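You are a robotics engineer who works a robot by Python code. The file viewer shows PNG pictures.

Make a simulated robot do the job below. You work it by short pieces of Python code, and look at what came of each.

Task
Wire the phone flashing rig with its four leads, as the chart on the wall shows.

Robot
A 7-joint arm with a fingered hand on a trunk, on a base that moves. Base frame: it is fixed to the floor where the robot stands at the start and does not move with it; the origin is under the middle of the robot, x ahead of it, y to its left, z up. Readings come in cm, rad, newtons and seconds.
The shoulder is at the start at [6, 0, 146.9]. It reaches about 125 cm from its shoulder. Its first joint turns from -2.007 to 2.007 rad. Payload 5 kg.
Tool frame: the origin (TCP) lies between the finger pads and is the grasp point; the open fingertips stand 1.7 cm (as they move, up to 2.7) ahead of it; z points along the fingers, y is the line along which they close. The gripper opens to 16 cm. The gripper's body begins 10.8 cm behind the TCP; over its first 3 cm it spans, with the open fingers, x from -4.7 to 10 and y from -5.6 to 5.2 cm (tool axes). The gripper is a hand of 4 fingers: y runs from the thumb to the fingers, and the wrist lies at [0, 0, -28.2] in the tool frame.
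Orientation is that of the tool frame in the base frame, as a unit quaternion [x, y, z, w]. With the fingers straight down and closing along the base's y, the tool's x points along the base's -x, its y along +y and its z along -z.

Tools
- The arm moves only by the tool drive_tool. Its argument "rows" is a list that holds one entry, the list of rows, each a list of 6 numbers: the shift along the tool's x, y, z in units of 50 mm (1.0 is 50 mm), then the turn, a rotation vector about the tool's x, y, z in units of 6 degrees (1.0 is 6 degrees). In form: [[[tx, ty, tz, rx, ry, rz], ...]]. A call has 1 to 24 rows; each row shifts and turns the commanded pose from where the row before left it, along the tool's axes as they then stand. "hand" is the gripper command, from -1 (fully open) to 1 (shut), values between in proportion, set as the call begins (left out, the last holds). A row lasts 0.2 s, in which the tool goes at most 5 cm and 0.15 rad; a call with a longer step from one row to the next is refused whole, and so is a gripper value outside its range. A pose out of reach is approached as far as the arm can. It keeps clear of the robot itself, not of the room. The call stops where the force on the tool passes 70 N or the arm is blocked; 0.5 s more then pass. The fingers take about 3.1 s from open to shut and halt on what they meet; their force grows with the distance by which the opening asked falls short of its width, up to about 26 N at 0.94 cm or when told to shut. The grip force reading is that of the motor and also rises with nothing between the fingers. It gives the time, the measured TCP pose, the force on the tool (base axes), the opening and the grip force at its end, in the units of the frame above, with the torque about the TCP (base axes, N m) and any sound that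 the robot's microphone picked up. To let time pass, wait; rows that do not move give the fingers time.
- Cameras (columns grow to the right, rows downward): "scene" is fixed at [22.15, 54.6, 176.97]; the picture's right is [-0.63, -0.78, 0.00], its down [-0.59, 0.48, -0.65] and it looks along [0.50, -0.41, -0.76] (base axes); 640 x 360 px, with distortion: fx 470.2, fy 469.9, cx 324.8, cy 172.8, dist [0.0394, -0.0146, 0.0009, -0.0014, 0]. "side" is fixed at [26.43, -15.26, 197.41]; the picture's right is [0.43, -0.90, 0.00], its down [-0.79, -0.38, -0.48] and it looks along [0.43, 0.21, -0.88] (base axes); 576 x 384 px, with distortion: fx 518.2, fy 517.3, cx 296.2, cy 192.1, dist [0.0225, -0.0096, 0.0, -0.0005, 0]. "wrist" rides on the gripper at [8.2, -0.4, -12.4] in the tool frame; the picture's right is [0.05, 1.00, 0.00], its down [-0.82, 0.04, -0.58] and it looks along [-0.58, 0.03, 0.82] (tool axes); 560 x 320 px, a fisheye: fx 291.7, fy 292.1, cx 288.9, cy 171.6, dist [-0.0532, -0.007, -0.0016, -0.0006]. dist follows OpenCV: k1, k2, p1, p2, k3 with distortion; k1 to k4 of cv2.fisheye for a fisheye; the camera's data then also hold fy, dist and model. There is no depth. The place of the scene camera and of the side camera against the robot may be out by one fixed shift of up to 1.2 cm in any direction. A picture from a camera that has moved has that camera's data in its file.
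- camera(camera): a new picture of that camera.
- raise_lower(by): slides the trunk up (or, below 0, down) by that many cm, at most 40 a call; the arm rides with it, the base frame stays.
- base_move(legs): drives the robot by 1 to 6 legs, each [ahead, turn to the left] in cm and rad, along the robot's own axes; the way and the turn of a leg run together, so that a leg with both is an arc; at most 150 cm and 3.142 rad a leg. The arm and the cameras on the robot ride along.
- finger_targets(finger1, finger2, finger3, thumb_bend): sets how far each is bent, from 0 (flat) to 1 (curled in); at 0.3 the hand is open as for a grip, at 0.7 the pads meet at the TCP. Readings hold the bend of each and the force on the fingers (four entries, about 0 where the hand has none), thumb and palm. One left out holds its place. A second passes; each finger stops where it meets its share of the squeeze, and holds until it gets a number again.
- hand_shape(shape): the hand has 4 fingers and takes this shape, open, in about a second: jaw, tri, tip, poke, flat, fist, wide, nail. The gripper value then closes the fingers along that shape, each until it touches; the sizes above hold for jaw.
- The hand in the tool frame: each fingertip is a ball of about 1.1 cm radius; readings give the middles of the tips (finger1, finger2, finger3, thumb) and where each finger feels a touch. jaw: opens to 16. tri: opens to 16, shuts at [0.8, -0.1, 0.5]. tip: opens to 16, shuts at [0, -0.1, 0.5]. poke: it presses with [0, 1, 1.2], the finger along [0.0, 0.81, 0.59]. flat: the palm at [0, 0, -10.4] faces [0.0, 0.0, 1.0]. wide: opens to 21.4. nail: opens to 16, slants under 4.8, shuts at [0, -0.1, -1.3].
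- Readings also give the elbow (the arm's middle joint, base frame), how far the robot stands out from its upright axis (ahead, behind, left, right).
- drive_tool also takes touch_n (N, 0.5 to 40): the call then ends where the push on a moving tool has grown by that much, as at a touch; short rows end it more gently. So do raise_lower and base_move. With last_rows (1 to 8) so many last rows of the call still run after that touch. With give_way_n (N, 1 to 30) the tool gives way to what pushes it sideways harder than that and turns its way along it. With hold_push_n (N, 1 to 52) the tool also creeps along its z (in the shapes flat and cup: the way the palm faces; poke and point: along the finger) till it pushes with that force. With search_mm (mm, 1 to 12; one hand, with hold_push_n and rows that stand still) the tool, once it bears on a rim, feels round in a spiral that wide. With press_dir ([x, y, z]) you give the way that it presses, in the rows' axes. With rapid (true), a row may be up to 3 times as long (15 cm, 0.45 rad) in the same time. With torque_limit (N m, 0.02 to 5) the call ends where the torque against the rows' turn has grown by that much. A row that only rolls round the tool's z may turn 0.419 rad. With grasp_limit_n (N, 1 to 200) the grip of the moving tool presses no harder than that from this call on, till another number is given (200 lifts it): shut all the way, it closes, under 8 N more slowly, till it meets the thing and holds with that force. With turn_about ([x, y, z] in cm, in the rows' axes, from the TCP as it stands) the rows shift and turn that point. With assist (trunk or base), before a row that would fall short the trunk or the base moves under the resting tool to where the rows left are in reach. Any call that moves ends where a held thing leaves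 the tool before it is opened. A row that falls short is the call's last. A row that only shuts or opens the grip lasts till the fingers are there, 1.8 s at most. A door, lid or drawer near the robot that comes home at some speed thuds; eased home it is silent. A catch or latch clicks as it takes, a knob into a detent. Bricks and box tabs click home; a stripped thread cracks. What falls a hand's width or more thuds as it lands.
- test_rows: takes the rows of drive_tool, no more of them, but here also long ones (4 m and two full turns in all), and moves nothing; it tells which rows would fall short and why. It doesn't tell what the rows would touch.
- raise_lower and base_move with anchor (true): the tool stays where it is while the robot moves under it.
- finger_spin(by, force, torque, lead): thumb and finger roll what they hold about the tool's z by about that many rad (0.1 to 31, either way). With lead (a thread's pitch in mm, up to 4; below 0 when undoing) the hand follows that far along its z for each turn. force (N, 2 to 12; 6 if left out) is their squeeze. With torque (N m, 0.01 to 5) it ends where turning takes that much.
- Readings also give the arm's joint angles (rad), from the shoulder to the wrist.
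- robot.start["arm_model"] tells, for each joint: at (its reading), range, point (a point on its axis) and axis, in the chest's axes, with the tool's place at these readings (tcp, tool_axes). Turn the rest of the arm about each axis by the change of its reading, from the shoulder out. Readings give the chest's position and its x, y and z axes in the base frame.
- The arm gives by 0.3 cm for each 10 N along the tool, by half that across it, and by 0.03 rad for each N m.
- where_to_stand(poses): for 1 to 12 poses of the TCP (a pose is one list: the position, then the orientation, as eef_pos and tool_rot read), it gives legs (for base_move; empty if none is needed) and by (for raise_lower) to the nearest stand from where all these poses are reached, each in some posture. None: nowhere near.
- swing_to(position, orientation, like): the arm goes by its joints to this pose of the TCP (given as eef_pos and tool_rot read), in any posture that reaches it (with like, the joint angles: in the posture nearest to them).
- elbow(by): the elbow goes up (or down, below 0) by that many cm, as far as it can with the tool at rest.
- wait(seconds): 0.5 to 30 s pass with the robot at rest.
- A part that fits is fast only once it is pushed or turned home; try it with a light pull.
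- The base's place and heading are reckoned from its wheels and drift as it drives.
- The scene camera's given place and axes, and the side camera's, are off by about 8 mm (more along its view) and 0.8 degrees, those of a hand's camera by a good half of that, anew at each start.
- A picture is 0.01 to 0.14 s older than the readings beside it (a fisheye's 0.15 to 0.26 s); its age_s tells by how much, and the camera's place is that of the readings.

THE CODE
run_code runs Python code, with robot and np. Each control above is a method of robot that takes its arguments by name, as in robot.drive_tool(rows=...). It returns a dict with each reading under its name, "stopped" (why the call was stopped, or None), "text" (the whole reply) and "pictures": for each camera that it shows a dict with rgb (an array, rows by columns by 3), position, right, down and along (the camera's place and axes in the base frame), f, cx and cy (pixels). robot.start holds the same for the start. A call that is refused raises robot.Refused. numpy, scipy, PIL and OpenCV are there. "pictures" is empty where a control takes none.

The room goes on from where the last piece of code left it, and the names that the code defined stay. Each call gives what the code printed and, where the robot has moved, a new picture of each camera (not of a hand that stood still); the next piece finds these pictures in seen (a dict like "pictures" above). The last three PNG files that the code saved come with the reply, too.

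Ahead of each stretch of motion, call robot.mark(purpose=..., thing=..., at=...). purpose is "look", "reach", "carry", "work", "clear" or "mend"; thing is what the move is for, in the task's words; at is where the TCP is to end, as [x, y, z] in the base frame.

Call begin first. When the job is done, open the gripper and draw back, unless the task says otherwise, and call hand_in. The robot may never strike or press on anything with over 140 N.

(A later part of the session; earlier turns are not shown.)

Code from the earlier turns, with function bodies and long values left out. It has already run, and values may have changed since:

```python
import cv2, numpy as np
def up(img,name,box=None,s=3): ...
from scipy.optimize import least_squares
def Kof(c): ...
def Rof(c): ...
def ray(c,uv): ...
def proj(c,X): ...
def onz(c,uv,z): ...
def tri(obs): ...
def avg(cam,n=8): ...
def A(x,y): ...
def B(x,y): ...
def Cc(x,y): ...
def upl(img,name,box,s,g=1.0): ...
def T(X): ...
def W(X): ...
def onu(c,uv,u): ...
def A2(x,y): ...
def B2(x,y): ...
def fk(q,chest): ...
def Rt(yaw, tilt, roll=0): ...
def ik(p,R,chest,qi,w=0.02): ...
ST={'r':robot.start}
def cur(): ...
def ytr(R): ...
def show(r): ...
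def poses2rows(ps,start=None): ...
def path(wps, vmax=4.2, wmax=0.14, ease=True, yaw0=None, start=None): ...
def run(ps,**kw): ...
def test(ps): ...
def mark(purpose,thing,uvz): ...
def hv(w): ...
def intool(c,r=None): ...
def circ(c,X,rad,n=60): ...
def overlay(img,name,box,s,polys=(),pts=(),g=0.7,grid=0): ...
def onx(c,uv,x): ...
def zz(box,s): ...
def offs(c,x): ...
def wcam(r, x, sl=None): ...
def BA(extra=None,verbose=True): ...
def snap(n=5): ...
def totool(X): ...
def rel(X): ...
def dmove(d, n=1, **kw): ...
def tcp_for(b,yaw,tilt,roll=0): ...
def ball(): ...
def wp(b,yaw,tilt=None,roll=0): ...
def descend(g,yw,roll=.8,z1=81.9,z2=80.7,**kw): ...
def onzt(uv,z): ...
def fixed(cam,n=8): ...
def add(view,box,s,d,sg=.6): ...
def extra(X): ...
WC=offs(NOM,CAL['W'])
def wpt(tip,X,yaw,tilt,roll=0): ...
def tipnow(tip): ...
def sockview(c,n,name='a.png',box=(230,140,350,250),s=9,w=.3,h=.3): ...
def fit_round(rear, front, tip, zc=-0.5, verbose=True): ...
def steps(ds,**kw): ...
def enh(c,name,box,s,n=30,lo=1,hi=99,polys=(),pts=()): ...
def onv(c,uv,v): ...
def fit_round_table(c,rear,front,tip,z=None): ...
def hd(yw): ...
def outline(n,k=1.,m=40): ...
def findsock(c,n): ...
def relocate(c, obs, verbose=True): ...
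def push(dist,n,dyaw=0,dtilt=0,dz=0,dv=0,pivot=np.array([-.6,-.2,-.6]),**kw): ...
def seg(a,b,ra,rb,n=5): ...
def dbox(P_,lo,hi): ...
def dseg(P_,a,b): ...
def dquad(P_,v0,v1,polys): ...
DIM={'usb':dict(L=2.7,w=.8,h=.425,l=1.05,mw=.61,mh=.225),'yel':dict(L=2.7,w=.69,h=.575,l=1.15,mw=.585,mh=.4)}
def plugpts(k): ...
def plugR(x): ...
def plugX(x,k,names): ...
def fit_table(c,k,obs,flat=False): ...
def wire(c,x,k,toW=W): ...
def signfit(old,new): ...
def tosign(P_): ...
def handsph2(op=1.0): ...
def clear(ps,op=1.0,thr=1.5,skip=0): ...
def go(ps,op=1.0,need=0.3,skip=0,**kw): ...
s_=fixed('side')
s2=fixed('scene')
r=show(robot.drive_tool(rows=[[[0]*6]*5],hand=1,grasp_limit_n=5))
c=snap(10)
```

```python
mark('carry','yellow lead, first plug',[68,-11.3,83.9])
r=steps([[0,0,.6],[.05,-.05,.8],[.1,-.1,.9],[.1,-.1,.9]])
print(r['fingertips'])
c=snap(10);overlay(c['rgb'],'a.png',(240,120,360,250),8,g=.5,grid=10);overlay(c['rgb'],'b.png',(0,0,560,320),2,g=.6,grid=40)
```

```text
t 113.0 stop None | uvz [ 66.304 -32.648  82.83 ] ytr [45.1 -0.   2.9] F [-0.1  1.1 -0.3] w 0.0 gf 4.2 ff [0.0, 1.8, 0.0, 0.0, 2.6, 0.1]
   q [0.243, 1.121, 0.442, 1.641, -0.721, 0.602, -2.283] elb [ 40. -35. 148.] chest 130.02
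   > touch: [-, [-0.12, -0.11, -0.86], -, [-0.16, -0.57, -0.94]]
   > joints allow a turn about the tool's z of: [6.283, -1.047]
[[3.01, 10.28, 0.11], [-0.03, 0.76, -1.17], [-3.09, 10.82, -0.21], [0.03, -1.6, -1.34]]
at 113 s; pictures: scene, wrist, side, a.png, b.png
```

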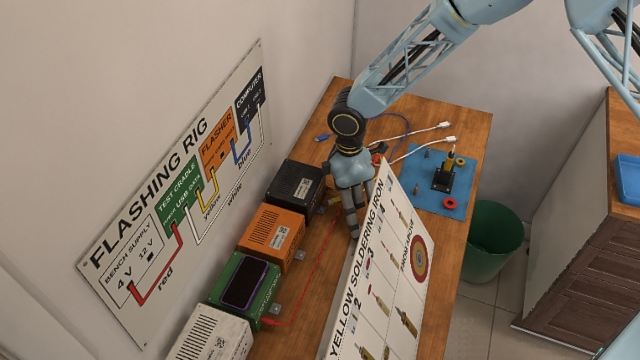

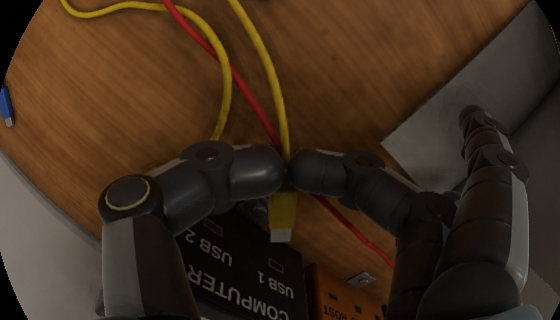

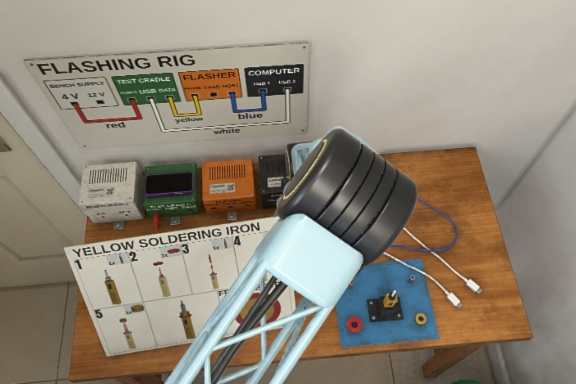

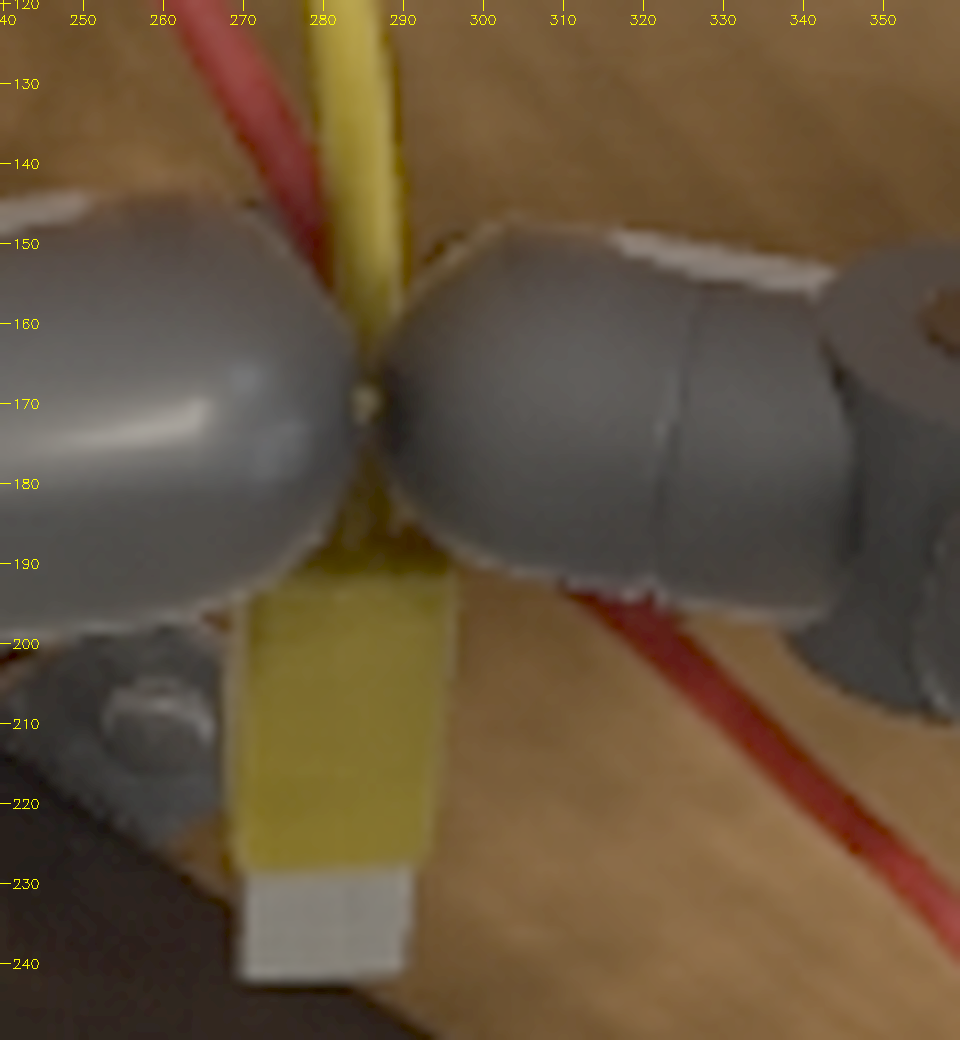

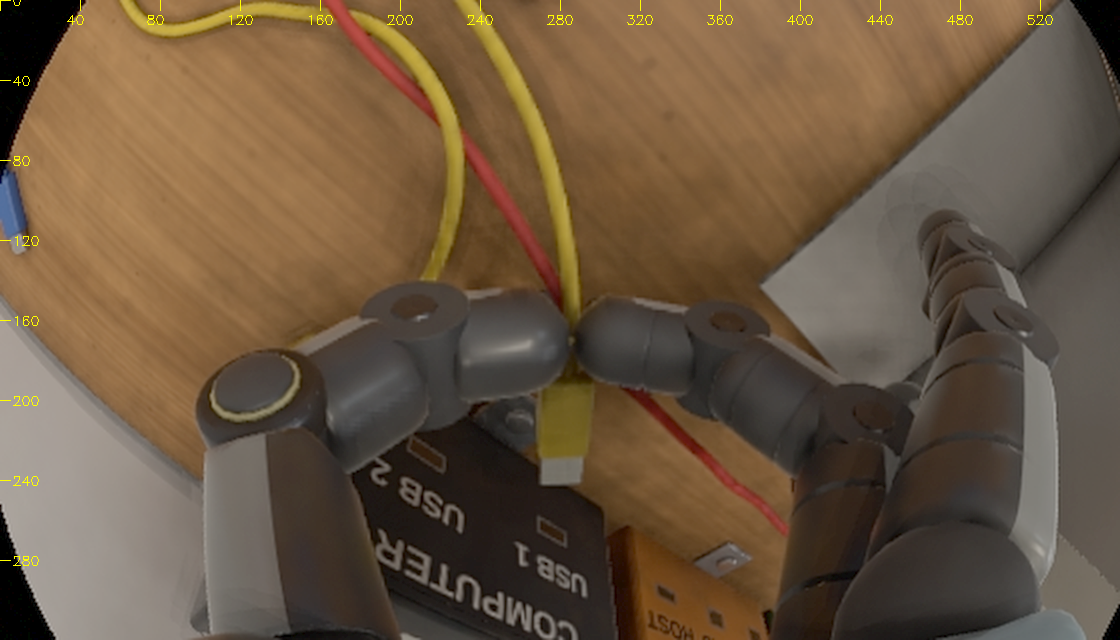

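```python
enh('wrist','a.png',(255,135,335,215),12,n=40,lo=0.5,hi=80)
enh('scene','b.png',(290,150,400,290),7,n=30)
for p in [(262,120),(272,140),(279,152),(315,194),(330,208),(360,236)]:
    print(p,onzt(p,-.35).round(2),onzt(p,2.7).round(2))
```

```text
(262, 120) [ 2.14 -1.44 -0.35] [ 0.71 -1.7   2.7 ]
(272, 140) [ 1.07 -0.94 -0.35] [-0.62 -1.07  2.7 ]
(279, 152) [ 0.39 -0.57 -0.35] [-1.46 -0.62  2.7 ]
(315, 194) [-2.25  1.53 -0.35] [-4.74  1.99  2.7 ]
(330, 208) [-3.27  2.53 -0.35] [-6.01  3.23  2.7 ]
(360, 236) [-5.7   4.91 -0.35] [-9.03  6.18  2.7 ]
at 113 s; pictures: a.png, b.png
```

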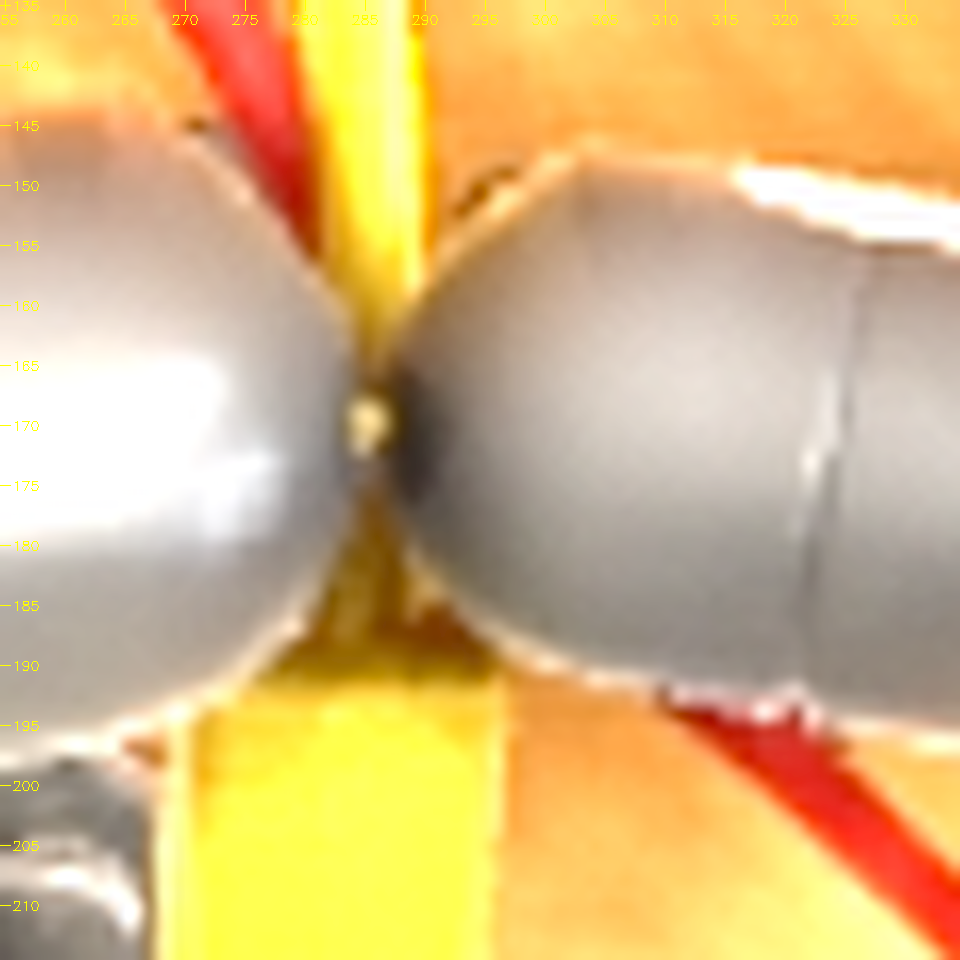

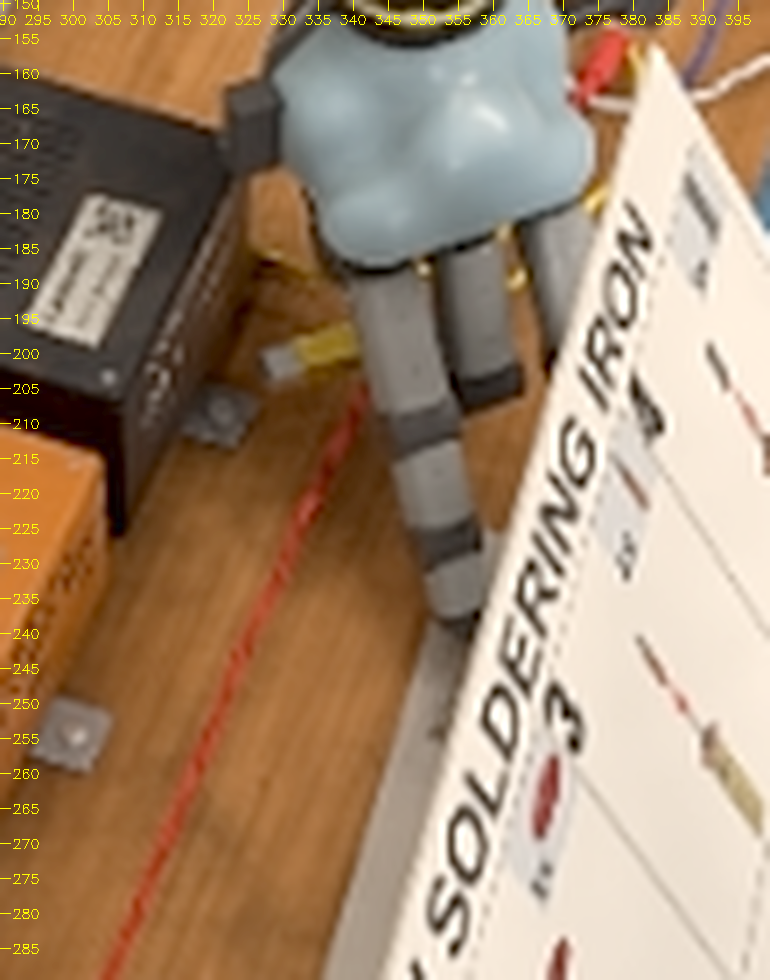

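```python
c=snap(10);s2=fixed('scene')
from scipy.interpolate import interp1d
def redcurve(c,rows,c0,c1,col='r'):
    im=c['rgb'].astype(float);R_,G_,B_=im[...,0],im[...,1],im[...,2]
    sc=R_/(G_+8);out=[]
    for y in rows:
        a=sc[y,c0(y):c1(y)];w=np.clip(a-(np.median(a)+a.max())/2,0,None);out.append((c0(y)+(w*np.arange(len(a))).sum()/w.sum(),y))
    return np.array(out)
cw=redcurve(c,range(197,262,3),lambda y:int(318+(y-197)*1.1-14),lambda y:int(318+(y-197)*1.1+14))
cs=redcurve(s2,range(206,270,4),lambda y:int(341-(y-206)*.47-8),lambda y:int(341-(y-206)*.47+8))
for p in cs:
    zs=np.arange(79.5,86,.05);X=np.array([onz(s2,p,z) for z in zs]);uv=proj(c,X)
    f=interp1d(cw[:,1],cw[:,0],fill_value='extrapolate');e=uv[:,0]-f(uv[:,1]);i=np.argmin(abs(e))
    print(p.round(1),T(X[i]).round(2),uv[i].round(0),e[i].round(1),e[0].round(1),e[-1].round(1))
```

```text
[341. 206.] [ 67.23 -31.01  82.2 ] [296. 176.] 0.1 11.6 -16.8
[339.7 210. ] [ 66.98 -29.28  82.85] [320. 198.] -0.0 14.1 -15.8
[337.6 214. ] [ 67.09 -28.1   82.65] [329. 207.] -0.1 12.6 -15.4
[335.8 218. ] [ 67.04 -26.66  82.9 ] [344. 221.] 0.0 12.6 -12.2
[334.1 222. ] [ 66.9  -25.06  83.45] [360. 237.] -0.0 12.9 -9.0
[332. 226.] [ 67.04 -23.99  83.15] [366. 242.] -0.1 11.4 -7.7
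[330.4 230. ] [ 67.02 -22.89  83.  ] [373. 247.] 0.0 12.4 -4.5
[328.4 234. ] [ 67.14 -21.88  82.65] [377. 250.] -0.0 12.1 -3.2
[326.4 238. ] [ 67.2 -20.7  82.6] [383. 255.] 0.0 11.4 -2.1
[324.7 242. ] [ 66.45 -17.58  85.95] [417. 297.] 0.2 11.7 0.2
[322.5 246. ] [ 66.53 -16.42  85.95] [421. 301.] 0.5 11.6 0.5
[321.5 250. ] [ 66.37 -15.38  85.95] [426. 303.] 4.1 14.5 4.1
[319.5 254. ] [ 66.42 -14.27  85.95] [429. 306.] 4.8 12.0 4.8
[317.9 258. ] [ 66.37 -13.22  85.95] [433. 308.] 6.6 11.1 6.6
[316.2 262. ] [ 66.36 -12.16  85.95] [436. 310.] 7.9 11.7 7.9
[314.8 266. ] [ 66.28 -11.14  85.95] [440. 312.] 9.8 13.4 9.8
at 113 s; pictures: none, as the robot has not moved
```

```python
from scipy.ndimage import gaussian_filter,map_coordinates
# "hand" frame for fits: forward=-x_tool, left=+y_tool, up=-z_tool
H2T=np.diag([-1.,1,-1])
def pedges(k):
    d=DIM[k];L,w,h,l,mw,mh=[d[x] for x in('L','w','h','l','mw','mh')]
    return {'rear':((0,-w*.6,h),(0,w*.6,h)),'left':((.5,w,h),(L-.2,w,h)),'right':((.5,-w,h),(L-.2,-w,h)),'front':((L,-mw*.8,h),(L,mw*.8,h)),
            'ml':((L+.4,mw,mh),(L+l-.12,mw,mh)),'mr':((L+.4,-mw,mh),(L+l-.12,-mw,mh)),'end':((L+l,-mw*.8,mh),(L+l,mw*.8,mh))}
def edgefit(c,cam,k,x0,toW,prior,use=None,rng=2.5,it=3,verbose=True):
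    im=np.log(c['rgb'].astype(float)+8);E=pedges(k);use=use or list(E);x=np.array(x0,float)
    P3=lambda x,e,t:proj(cam,toW(x[:3]+(np.array(E[e][0])+np.outer(t,np.subtract(E[e][1],E[e][0])))@plugR(x).T))
    for i in range(it):
        obs=[]
        for e in use:
            ab=P3(x,e,np.array([0,1.]));Ln=np.linalg.norm(ab[1]-ab[0]);d=(ab[1]-ab[0])/Ln;n=np.array([-d[1],d[0]])
            for t0 in np.linspace(0,1,max(3,int(Ln/3.5))):
                p=P3(x,e,np.array([t0]))[0];ss=np.arange(-rng-.5,rng+.51,.125)
                pr=np.mean([[map_coordinates(im[...,ch],[(p+d*a)[1]+ss*n[1],(p+d*a)[0]+ss*n[0]],order=3,mode='nearest',prefilter=False) for ch in range(3)] for a in(-1,0,1)],0)
                g=np.linalg.norm(pr[:,8:]-pr[:,:-8],axis=0);j=np.argmax(g)
                if 0<j<len(g)-1: obs.append((e,t0,p+n*ss[4:-4][j],n,min(g[j]/.15,1)))
        f=lambda x:np.r_[[w*((P3(x,e,np.array([t]))[0]-q)@n)/.3 for e,t,q,n,w in obs],prior(x)]
        s=least_squares(f,x,loss='soft_l1');x=s.x;rng=max(1.5,rng*.7)
    if verbose:
        cov=np.linalg.inv(s.jac.T@s.jac);print('rear',x[:3].round(2),'yaw,pitch,roll',x[3:].round(1),'sd',np.sqrt(np.diag(cov)).round(2),'n',len(obs))
        print({e:(round(float(np.mean([.3*r/o[4] for r,o in zip(s.fun,obs) if o[0]==e])),2),sum(o[0]==e for o in obs)) for e in use if any(o[0]==e for o in obs)})
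    return x
def inhand(c,k,x0=(1.,-.4,.5,0,-3,-3),name='a.png',zc=.55,**kw):
    toW=lambda X:X@H2T
    def prior(x):
        a=plugR(x)[:,0];p=x[:3]-a*x[0]/a[0];return [(p[2]-zc)/.05,x[5]/10,x[4]/20]
    x=edgefit(c,WC,k,x0,toW,prior,**kw)
    overlay(c['rgb'],name,(240,150,340,260),9,wire(WC,x,k,toW),g=.55,grid=10)
    tip=plugX(x,k,['tip'])[0]@H2T;print('tip in tool',tip.round(3));return x,tip
c=snap(20)
xh,TIP=inhand(c,'yel',x0=(1.05,-.42,.5,-1,-2,0),rng=4)
```

```text
rear [ 0.71 -0.16  0.6 ] yaw,pitch,roll [-5.4 -1.4 -3.9] sd [0.07 0.04 0.09 0.55 0.57 3.4 ] n 26
{'rear': (-0.04, 3), 'left': (0.61, 5), 'right': (-0.68, 7), 'front': (0.23, 3), 'ml': (1.37, 1), 'mr': (-0.33, 3), 'end': (0.1, 4)}
tip in tool [-4.544 -0.515 -0.502]
at 113 s; pictures: a.png
```

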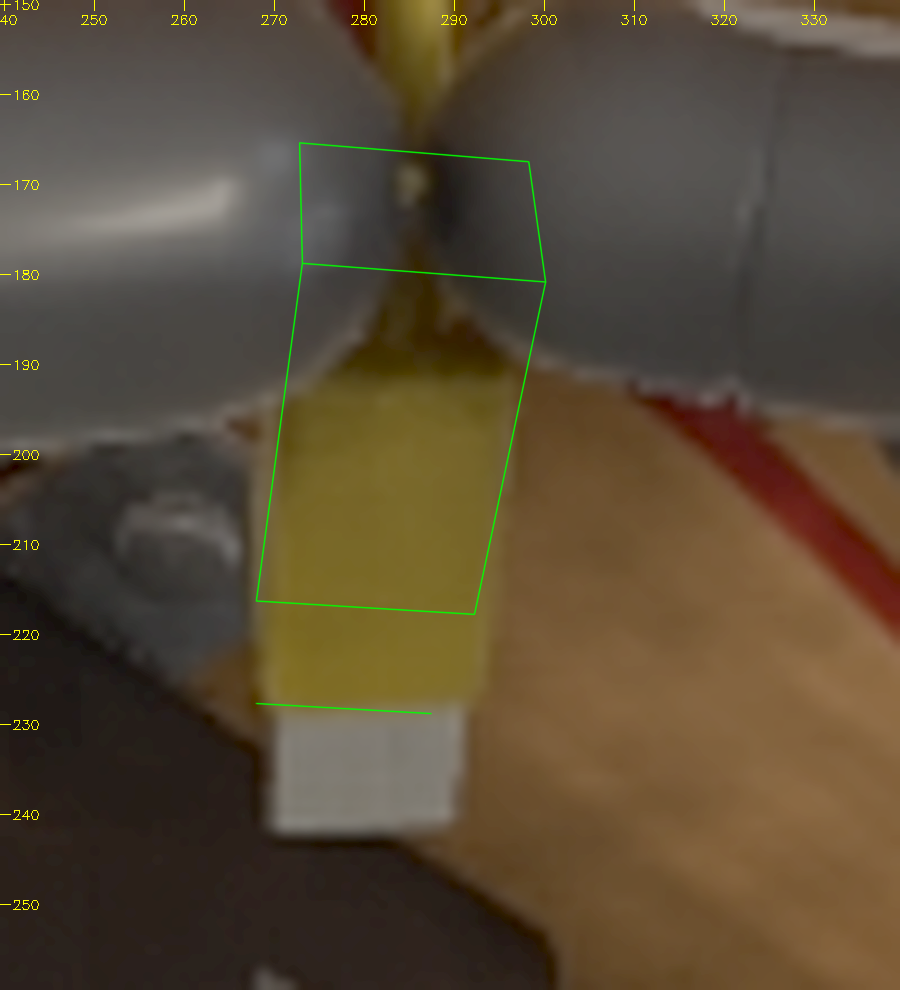

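```python
def seed(k,obs,zc=.55):
    names=list(obs);uv=np.array([obs[n] for n in names],float)
    def f(x):
        a=plugR(x)[:,0];p=x[:3]-a*x[0]/a[0]
        return np.r_[((proj(WC,plugX(x,k,names)@H2T)-uv)/.5).ravel(),(p[2]-zc)/.05,x[5]/10]
    s=least_squares(f,[1,-.3,.5,0,0,0]);print('seed',s.x.round(2),(s.fun[:-2]*.5).round(1));return s.x
x0=seed('yel',{'rl':(296.5,191.5),'rr':(269,192),'fl':(293,228),'fr':(269,228.5),'tl':(290,241.3),'tr':(269.7,242.2)})
xh,TIP=inhand(c,'yel',x0=x0)
```

```text
seed [ 1.49 -0.35  0.64 -0.27  3.28 -5.98] [-0.5 -0.3  0.5 -0.4 -0.2  1.  -0.1  1.1 -0.4 -0.5  0.7 -0.9]
rear [ 1.38 -0.24  0.77] yaw,pitch,roll [-2.   4.4 -1. ] sd [0.1  0.03 0.12 0.39 0.64 2.29] n 27
{'rear': (-0.12, 4), 'left': (0.13, 6), 'right': (-0.76, 6), 'front': (1.31, 1), 'ml': (0.73, 3), 'mr': (-0.26, 3), 'end': (0.06, 4)}
tip in tool [-5.212 -0.371 -1.066]
at 113 s; pictures: a.png
```

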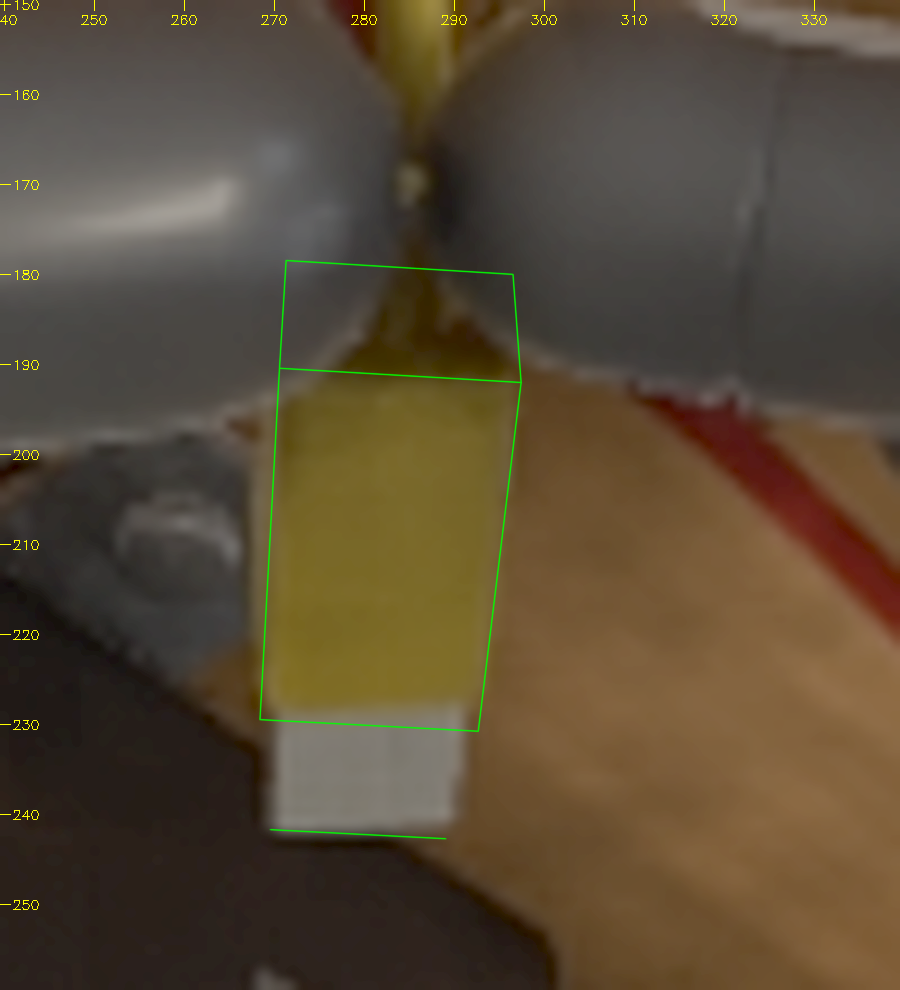

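```python
enh('scene','c.png',(340,100,420,190),9,n=12)
ps=path([wp((67.0,-31.5,84.7),30,roll=4),wp((67.0,-27.8,84.9),8,roll=5)],vmax=2.0,wmax=.11)
r=go(ps,op=0.0,need=0.2,skip=1)
c=snap(10);overlay(c['rgb'],'b.png',(0,0,560,320),2,g=.6,grid=40)
enh('scene','a.png',(280,100,420,330),4,n=12)
```

```text
clearances {('th', 'black box'): (1.2, 1), ('f3', 'rib2'): (0.5, 1), ('f1', 'rib2'): (-0.4, 4)}
Traceback (most recent call last):
  File "code87", line 3, in <module>
    r=go(ps,op=0.0,need=0.2,skip=1)
  File "code77", line 36, in go
    if clear(ps,op,skip=skip)<need: raise RuntimeError('path too near an obstacle; nothing moved')
                                    ^^^^^^^^^^^^^^^^^^^^^^^^^^^^^^^^^^^^^^^^^^^^^^^^^^^^^^^^^^^^^^
RuntimeError: path too near an obstacle; nothing moved
at 113 s; pictures: c.png
```

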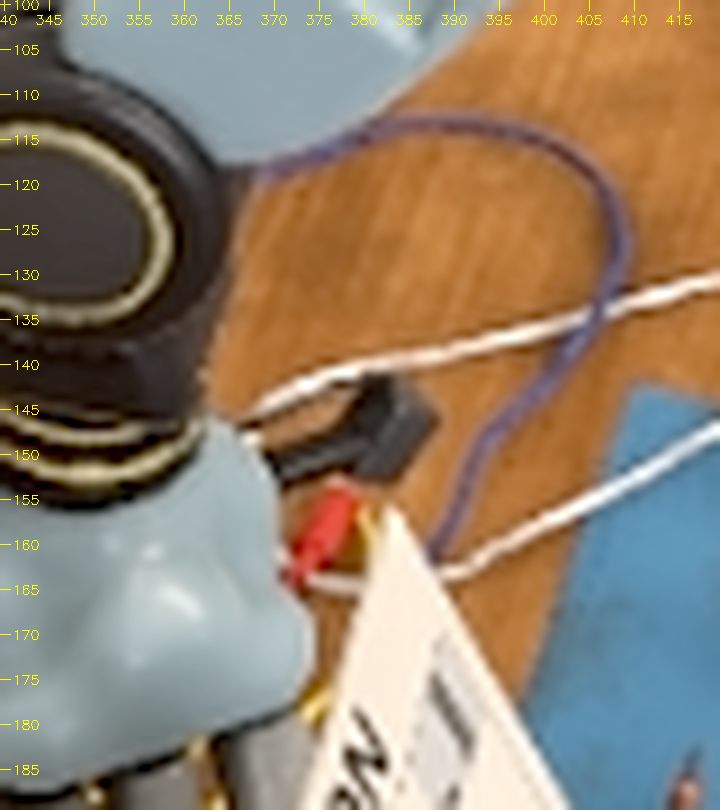

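```python
ps=path([wp((66.9,-32.6,84.7),25,roll=4),wp((67.3,-31.0,84.9),8,roll=5),wp((67.3,-27.8,84.9),2,roll=5)],vmax=2.0,wmax=.11)
r=go(ps,op=0.0,need=0.2,skip=1)
c=snap(10);overlay(c['rgb'],'b.png',(0,0,560,320),2,g=.6,grid=40)
enh('scene','a.png',(280,100,420,330),4,n=12)
```

```text
clearances {('f3', 'rib2'): (0.7, 1), ('f1', 'rib2'): (0.5, 5)}
t 115.2 stop None | uvz [ 67.237 -27.693  83.97 ] ytr [ 2.1 -0.   4.8] F [-0.2  0.4 -0.2] w 0.0 gf 5.2 ff [0.0, 1.6, 0.0, 0.1, 2.6, 0.1]
   q [0.12, 1.059, 0.332, 1.695, -0.457, 0.497, -1.677] elb [ 42. -30. 151.] chest 130.02
   > touch: [-, [-0.1, -0.13, -0.95], -, [-0.2, -0.57, -0.97]]
   > joints allow a turn about the tool's z of: [5.934, -1.745]
at 115 s; pictures: scene, wrist, side, b.png, a.png
```

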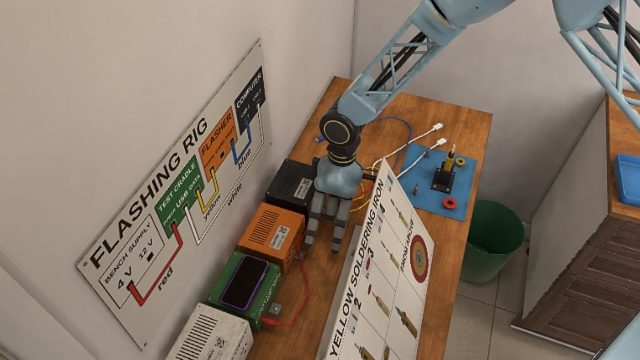

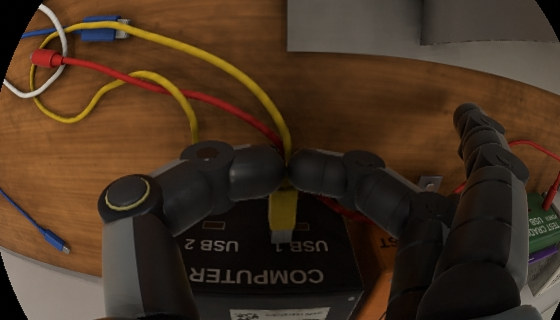

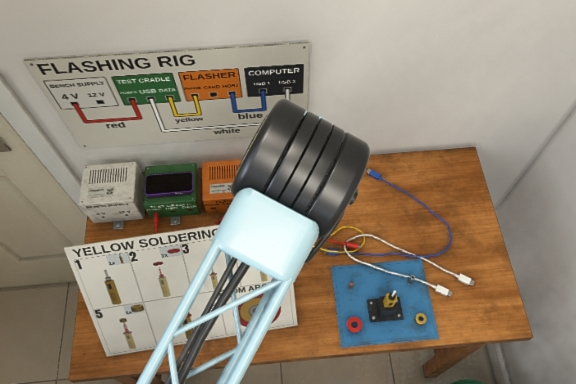

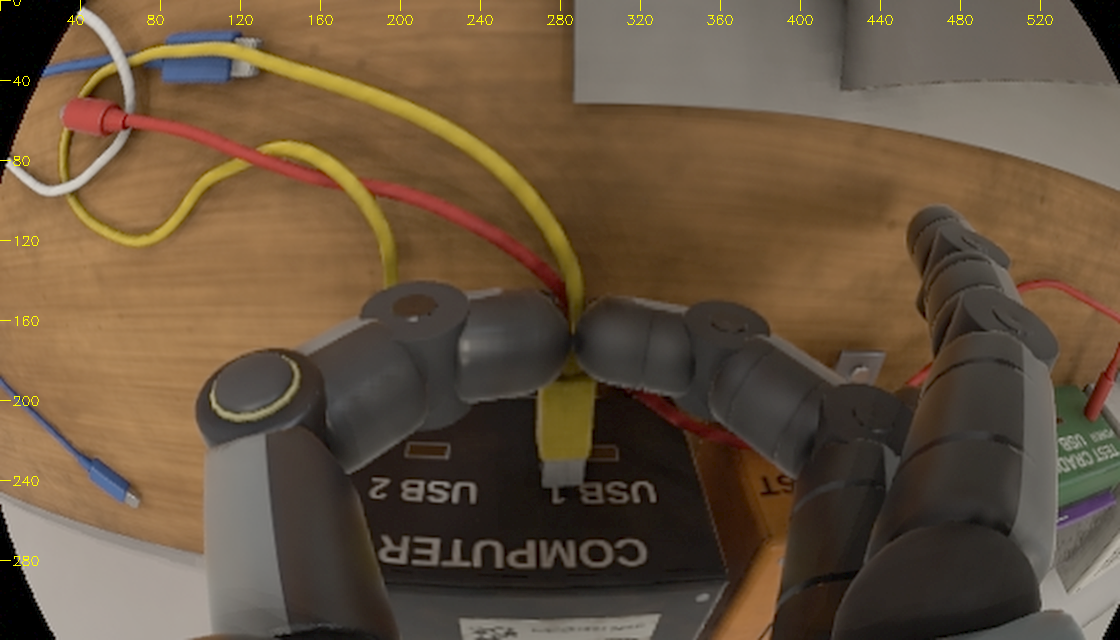

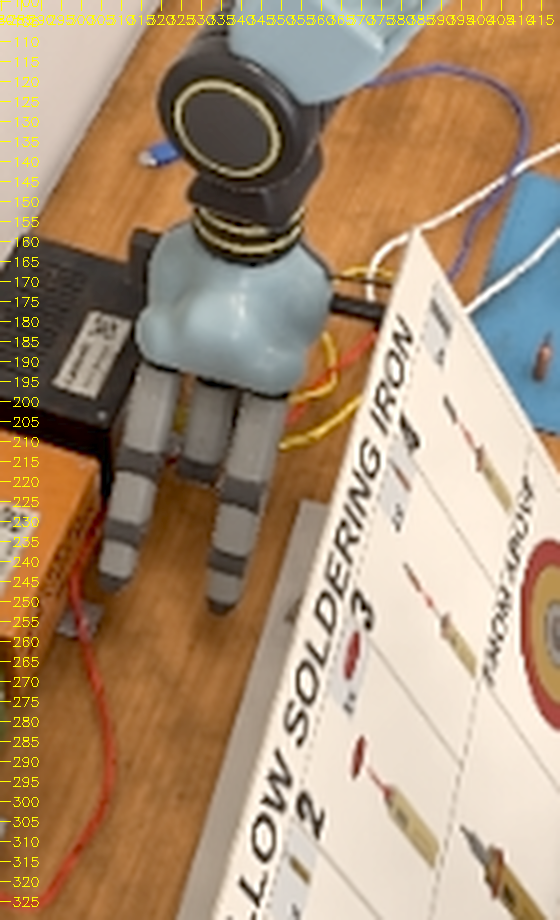

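```python
enh('side','a.png',(300,160,500,350),5,n=25)
enh('scene','c.png',(380,110,480,220),8,n=25)
overlay(c['rgb'],'b.png',(0,0,220,150),5,g=.6,grid=20)
```

```text
at 115 s; pictures: a.png, c.png, b.png
```

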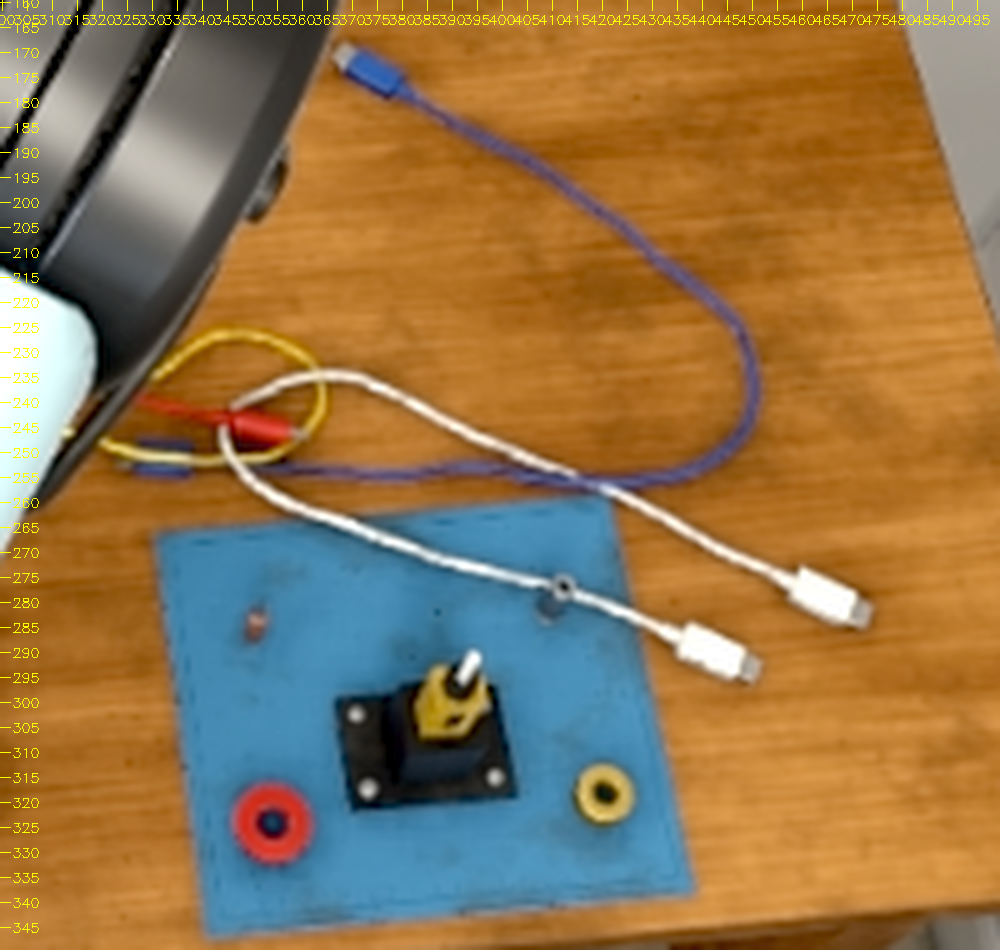

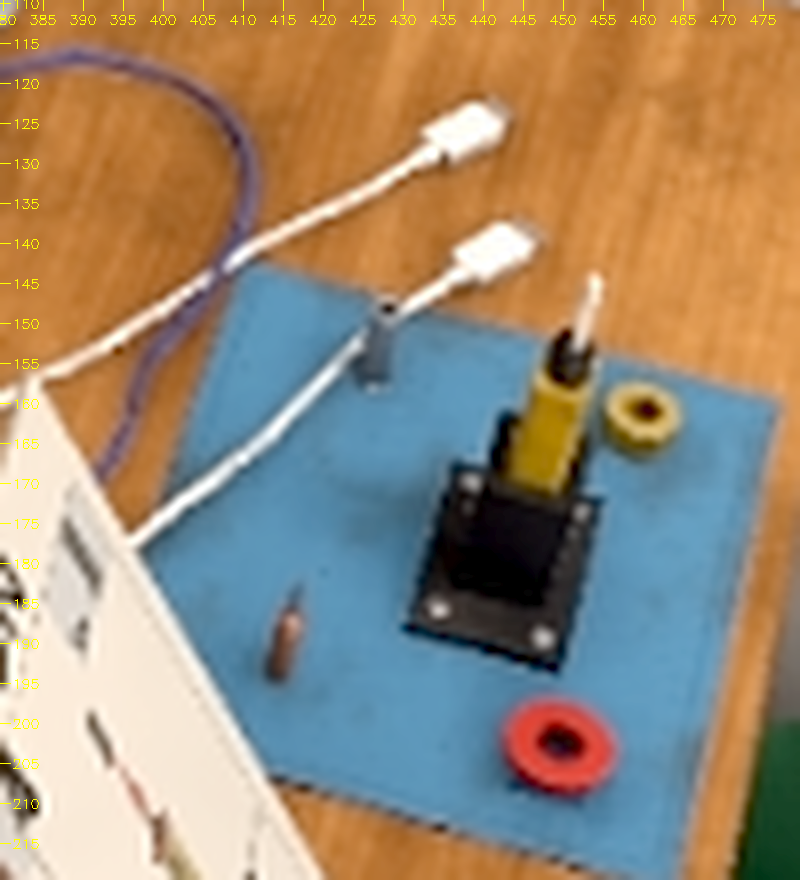

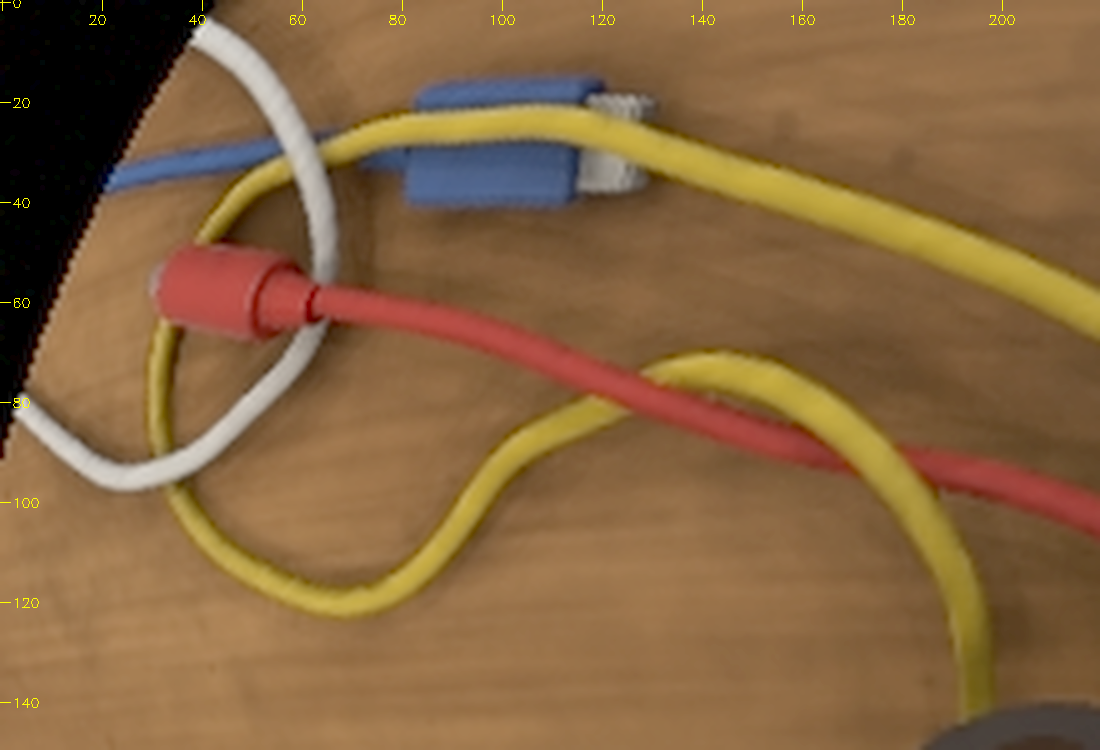

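```python
sd=fixed('side',12)
z1=zz((300,160),5)
def S(x,y,z=80.3): return T(onz(sd,z1(x,y),z)).round(1)
for n,p,z in [('w1 rear',(680,640),80.6),('w1 tip',(758,672),80.5),('w2 rear',(792,582),80.6),('w2 tip',(870,612),80.5),('leg1 a',(600,597),80.4),('leg1 b',(520,580),80.5),('leg1 c',(420,555),80.5),('leg1 d',(290,505),80.5),('sleeve top',(562,587),84.2),('sleeve base',(548,610),80.3),('i',(590,483),80.5),('e',(325,375),80.6),('c',(225,420),80.6),('red2 rear',(238,422),81.1),('red2 tip',(305,435),80.8),('blue2 rear',(190,457),80.6),('blue2 tip',(120,462),80.5),('blue1 rear',(402,85),80.6),('blue1 tip',(335,50),80.5),('blue apex',(755,390),80.2),('blue b',(600,205),80.2)]:
    print(n,S(*p,z))
z2=zz((0,0),5)
for n,p,z in [('red2 rear',(262,295),81.2),('red2 front',(165,287),81.),('c',(320,300),80.7),('b',(620,390),80.8),('a',(900,460),81.8),('Y1',(975,700),80.5),('Y bight',(340,605),80.2),('e',(175,470),80.4),('g',(310,155),80.8),('blue2 rl',(420,88),80.85),('blue2 rr',(408,172),80.85),('blue2 fl',(592,80),80.85),('blue2 fr',(575,170),80.85)]:
    print(n,T(onz(c,z2(*p),z)).round(1))
```

```text
w1 rear [ 49.4 -62.6  80.6]
w1 tip [ 47.7 -66.   80.5]
w2 rear [ 51.8 -68.5  80.6]
w2 tip [ 50.1 -71.8  80.5]
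leg1 a [ 51.8 -59.4  80.4]
leg1 b [ 52.9 -55.8  80.5]
leg1 c [ 54.5 -51.2  80.5]
leg1 d [ 57.5 -45.4  80.5]
sleeve top [ 51.2 -56.7  84.2]
sleeve base [ 51.4 -56.9  80.3]
i [ 57.5 -60.   80.5]
e [ 64.  -48.1  80.6]
c [ 62.  -42.9  80.6]
red2 rear [ 61.7 -43.4  81.1]
red2 tip [ 60.9 -46.6  80.8]
blue2 rear [ 60.3 -40.9  80.6]
blue2 tip [ 60.3 -37.5  80.5]
blue1 rear [ 80.1 -54.4  80.6]
blue1 tip [ 82.5 -51.3  80.5]
blue apex [ 61.8 -69.1  80.2]
blue b [ 72.5 -63.5  80.2]
red2 rear [ 61.5 -43.9  81.2]
red2 front [ 60.9 -46.5  81. ]
c [ 61.9 -43.1  80.7]
b [ 63.8 -38.   80.8]
a [ 64.6 -33.9  81.8]
Y1 [ 68.4 -33.5  80.5]
Y bight [ 66.8 -44.2  80.2]
e [ 64.  -47.5  80.4]
g [ 59.7 -43.   80.8]
blue2 rl [ 59.3 -40.9  80.8]
blue2 rr [ 60.4 -41.1  80.8]
blue2 fl [ 59.7 -38.1  80.8]
blue2 fr [ 60.9 -38.4  80.8]
at 115 s; pictures: none, as the robot has not moved
```

```python
mark('mend','yellow lead, first plug',wp((67.0,-27.8,81.4),10,roll=5))
a=wp((67.0,-27.8,82.3),10,roll=5)
ps=path([a],vmax=1.0)+path([wp((67.0,-27.8,81.35),10,roll=5)],vmax=.3,ease=False,start=(W(a[:3]),Rt(*a[3:])))
r=go(ps,op=0.3,need=0.1,touch_n=4)
print(ball())
r=show(robot.drive_tool(rows=[[[0]*6]],hand=hv(2.8)))
c=snap(10);overlay(c['rgb'],'b.png',(0,0,560,320),2,g=.6,grid=40);overlay(c['rgb'],'a.png',(220,110,360,260),7,g=.5,grid=10)
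```

```text
clearances {}
t 117.8 stop None | uvz [ 67.094 -27.62   79.94 ] ytr [ 9.6 -0.2  5.3] F [ 0.6 -1.7  2.5] w 0.0 gf 5.3 ff [1.3, 1.9, 0.0, 0.0, 4.3, 0.0]
   q [0.127, 1.134, 0.342, 1.653, -0.517, 0.496, -1.772] elb [ 43. -31. 147.] chest 130.02
   > touch: [[3.49, 10.26, 0.71], [-0.14, 0.0, -0.84], -, [-0.07, -0.96, -0.56]]
   > joints allow a turn about the tool's z of: [5.934, -1.571]
[ 67.136 -27.836  81.225]
t 119.4 stop None | uvz [ 66.926 -27.393  80.15 ] ytr [ 9.7 -0.   4.9] F [0.9 2.  4.4] w 3.09 gf 0.1 ff [0.0, 0.0, 0.0, 0.0, 4.7, 0.0]
   q [0.117, 1.131, 0.333, 1.66, -0.52, 0.485, -1.761] elb [ 43. -30. 147.] chest 130.02
   > mean force: [-0.34, 0.82, 3.83]
   > touch: [-, -, -, [0.0, -3.0, -0.22]]
   > joints allow a turn about the tool's z of: [5.934, -1.571]
at 120 s; pictures: scene, wrist, side, b.png, a.png
```

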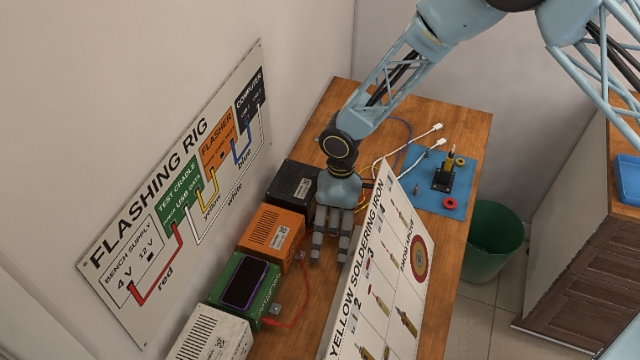

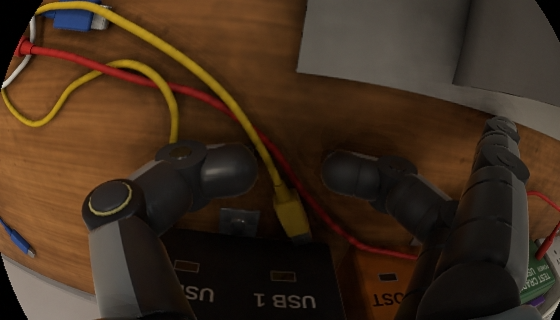

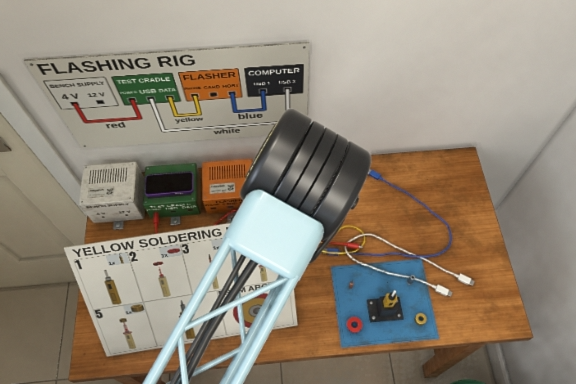

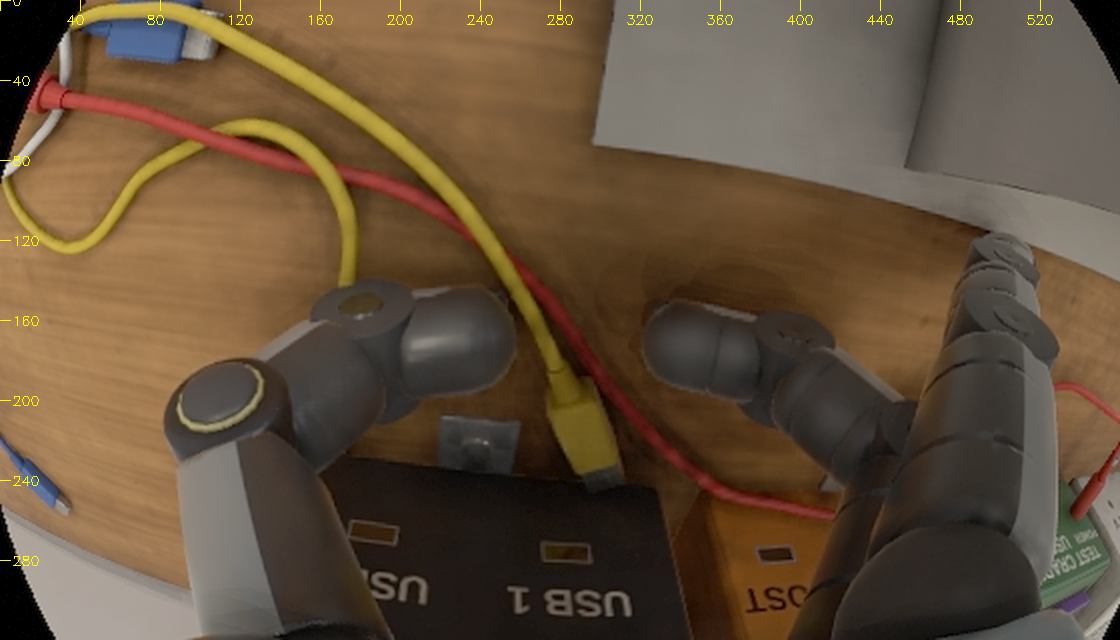

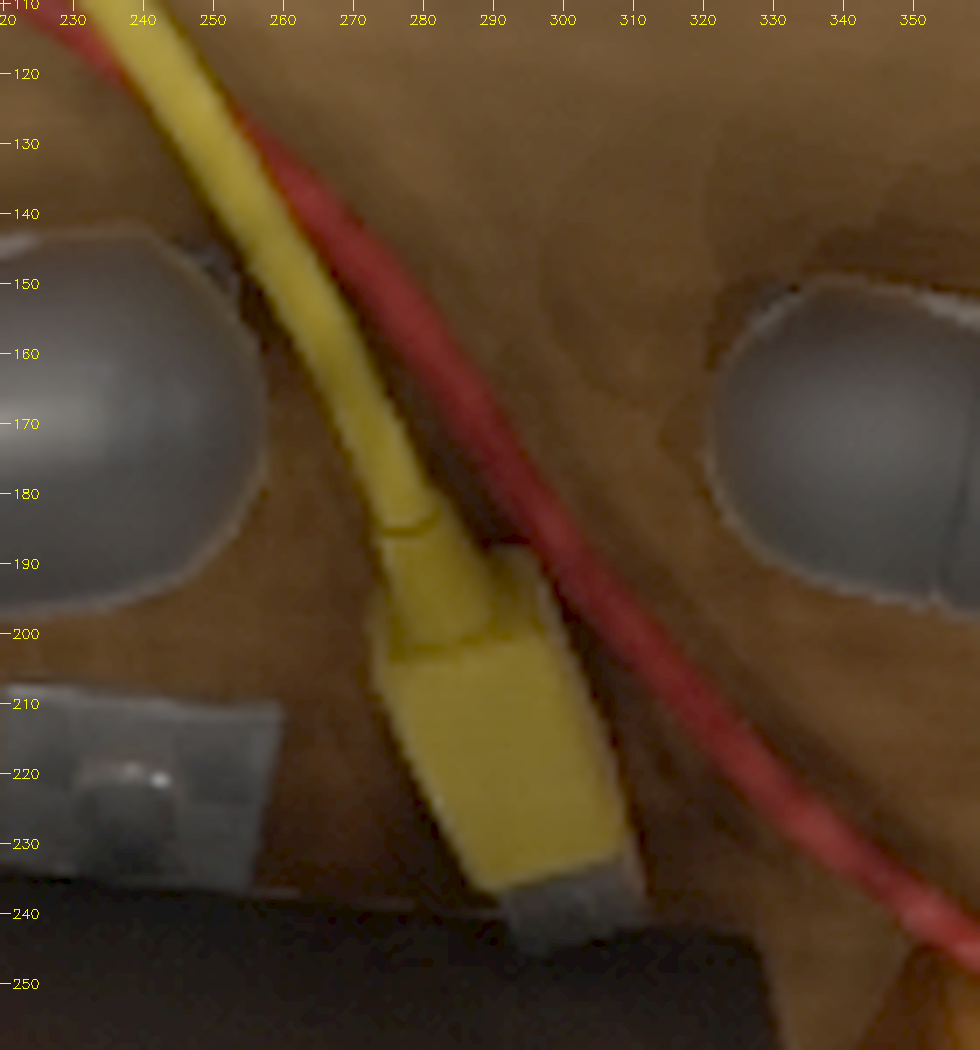

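```python
za=zz((220,110),7)
xy2=fit_table(c,'yel',{'rl':za(548,638),'rr':za(385,668),'fl':za(625,850),'fr':za(480,892),'tl':za(640,922),'tr':za(515,952)},flat=True)
g=np.array([61.25,-45.0]);yw=-104
ps=path([wp((67.3,-27.9,84.5),9,roll=4),wp((67.8,-32,91.0),0,roll=2),wp((66,-40,92.5),-40,roll=1),wp((63,-44,91),-85),wp((g[0],g[1],85.5),yw)],vmax=3.6,wmax=.14)
print(len(ps));clear(ps,1.4);test(ps)
```

```text
rear [ 69.377 -27.125  80.52 ] yaw,pitch,roll [27.7  0.   0. ] rms 0.54
18
clearances {}
18 rows
every row is in reach
fingertips at the last pose, as now bent (base frame): [[86.4, -1.3, 84.9], [78.3, -6.9, 85.0], [88.6, -6.9, 85.2], [73.2, -8.4, 85.2]]
at 120 s; pictures: scene, wrist, side
```

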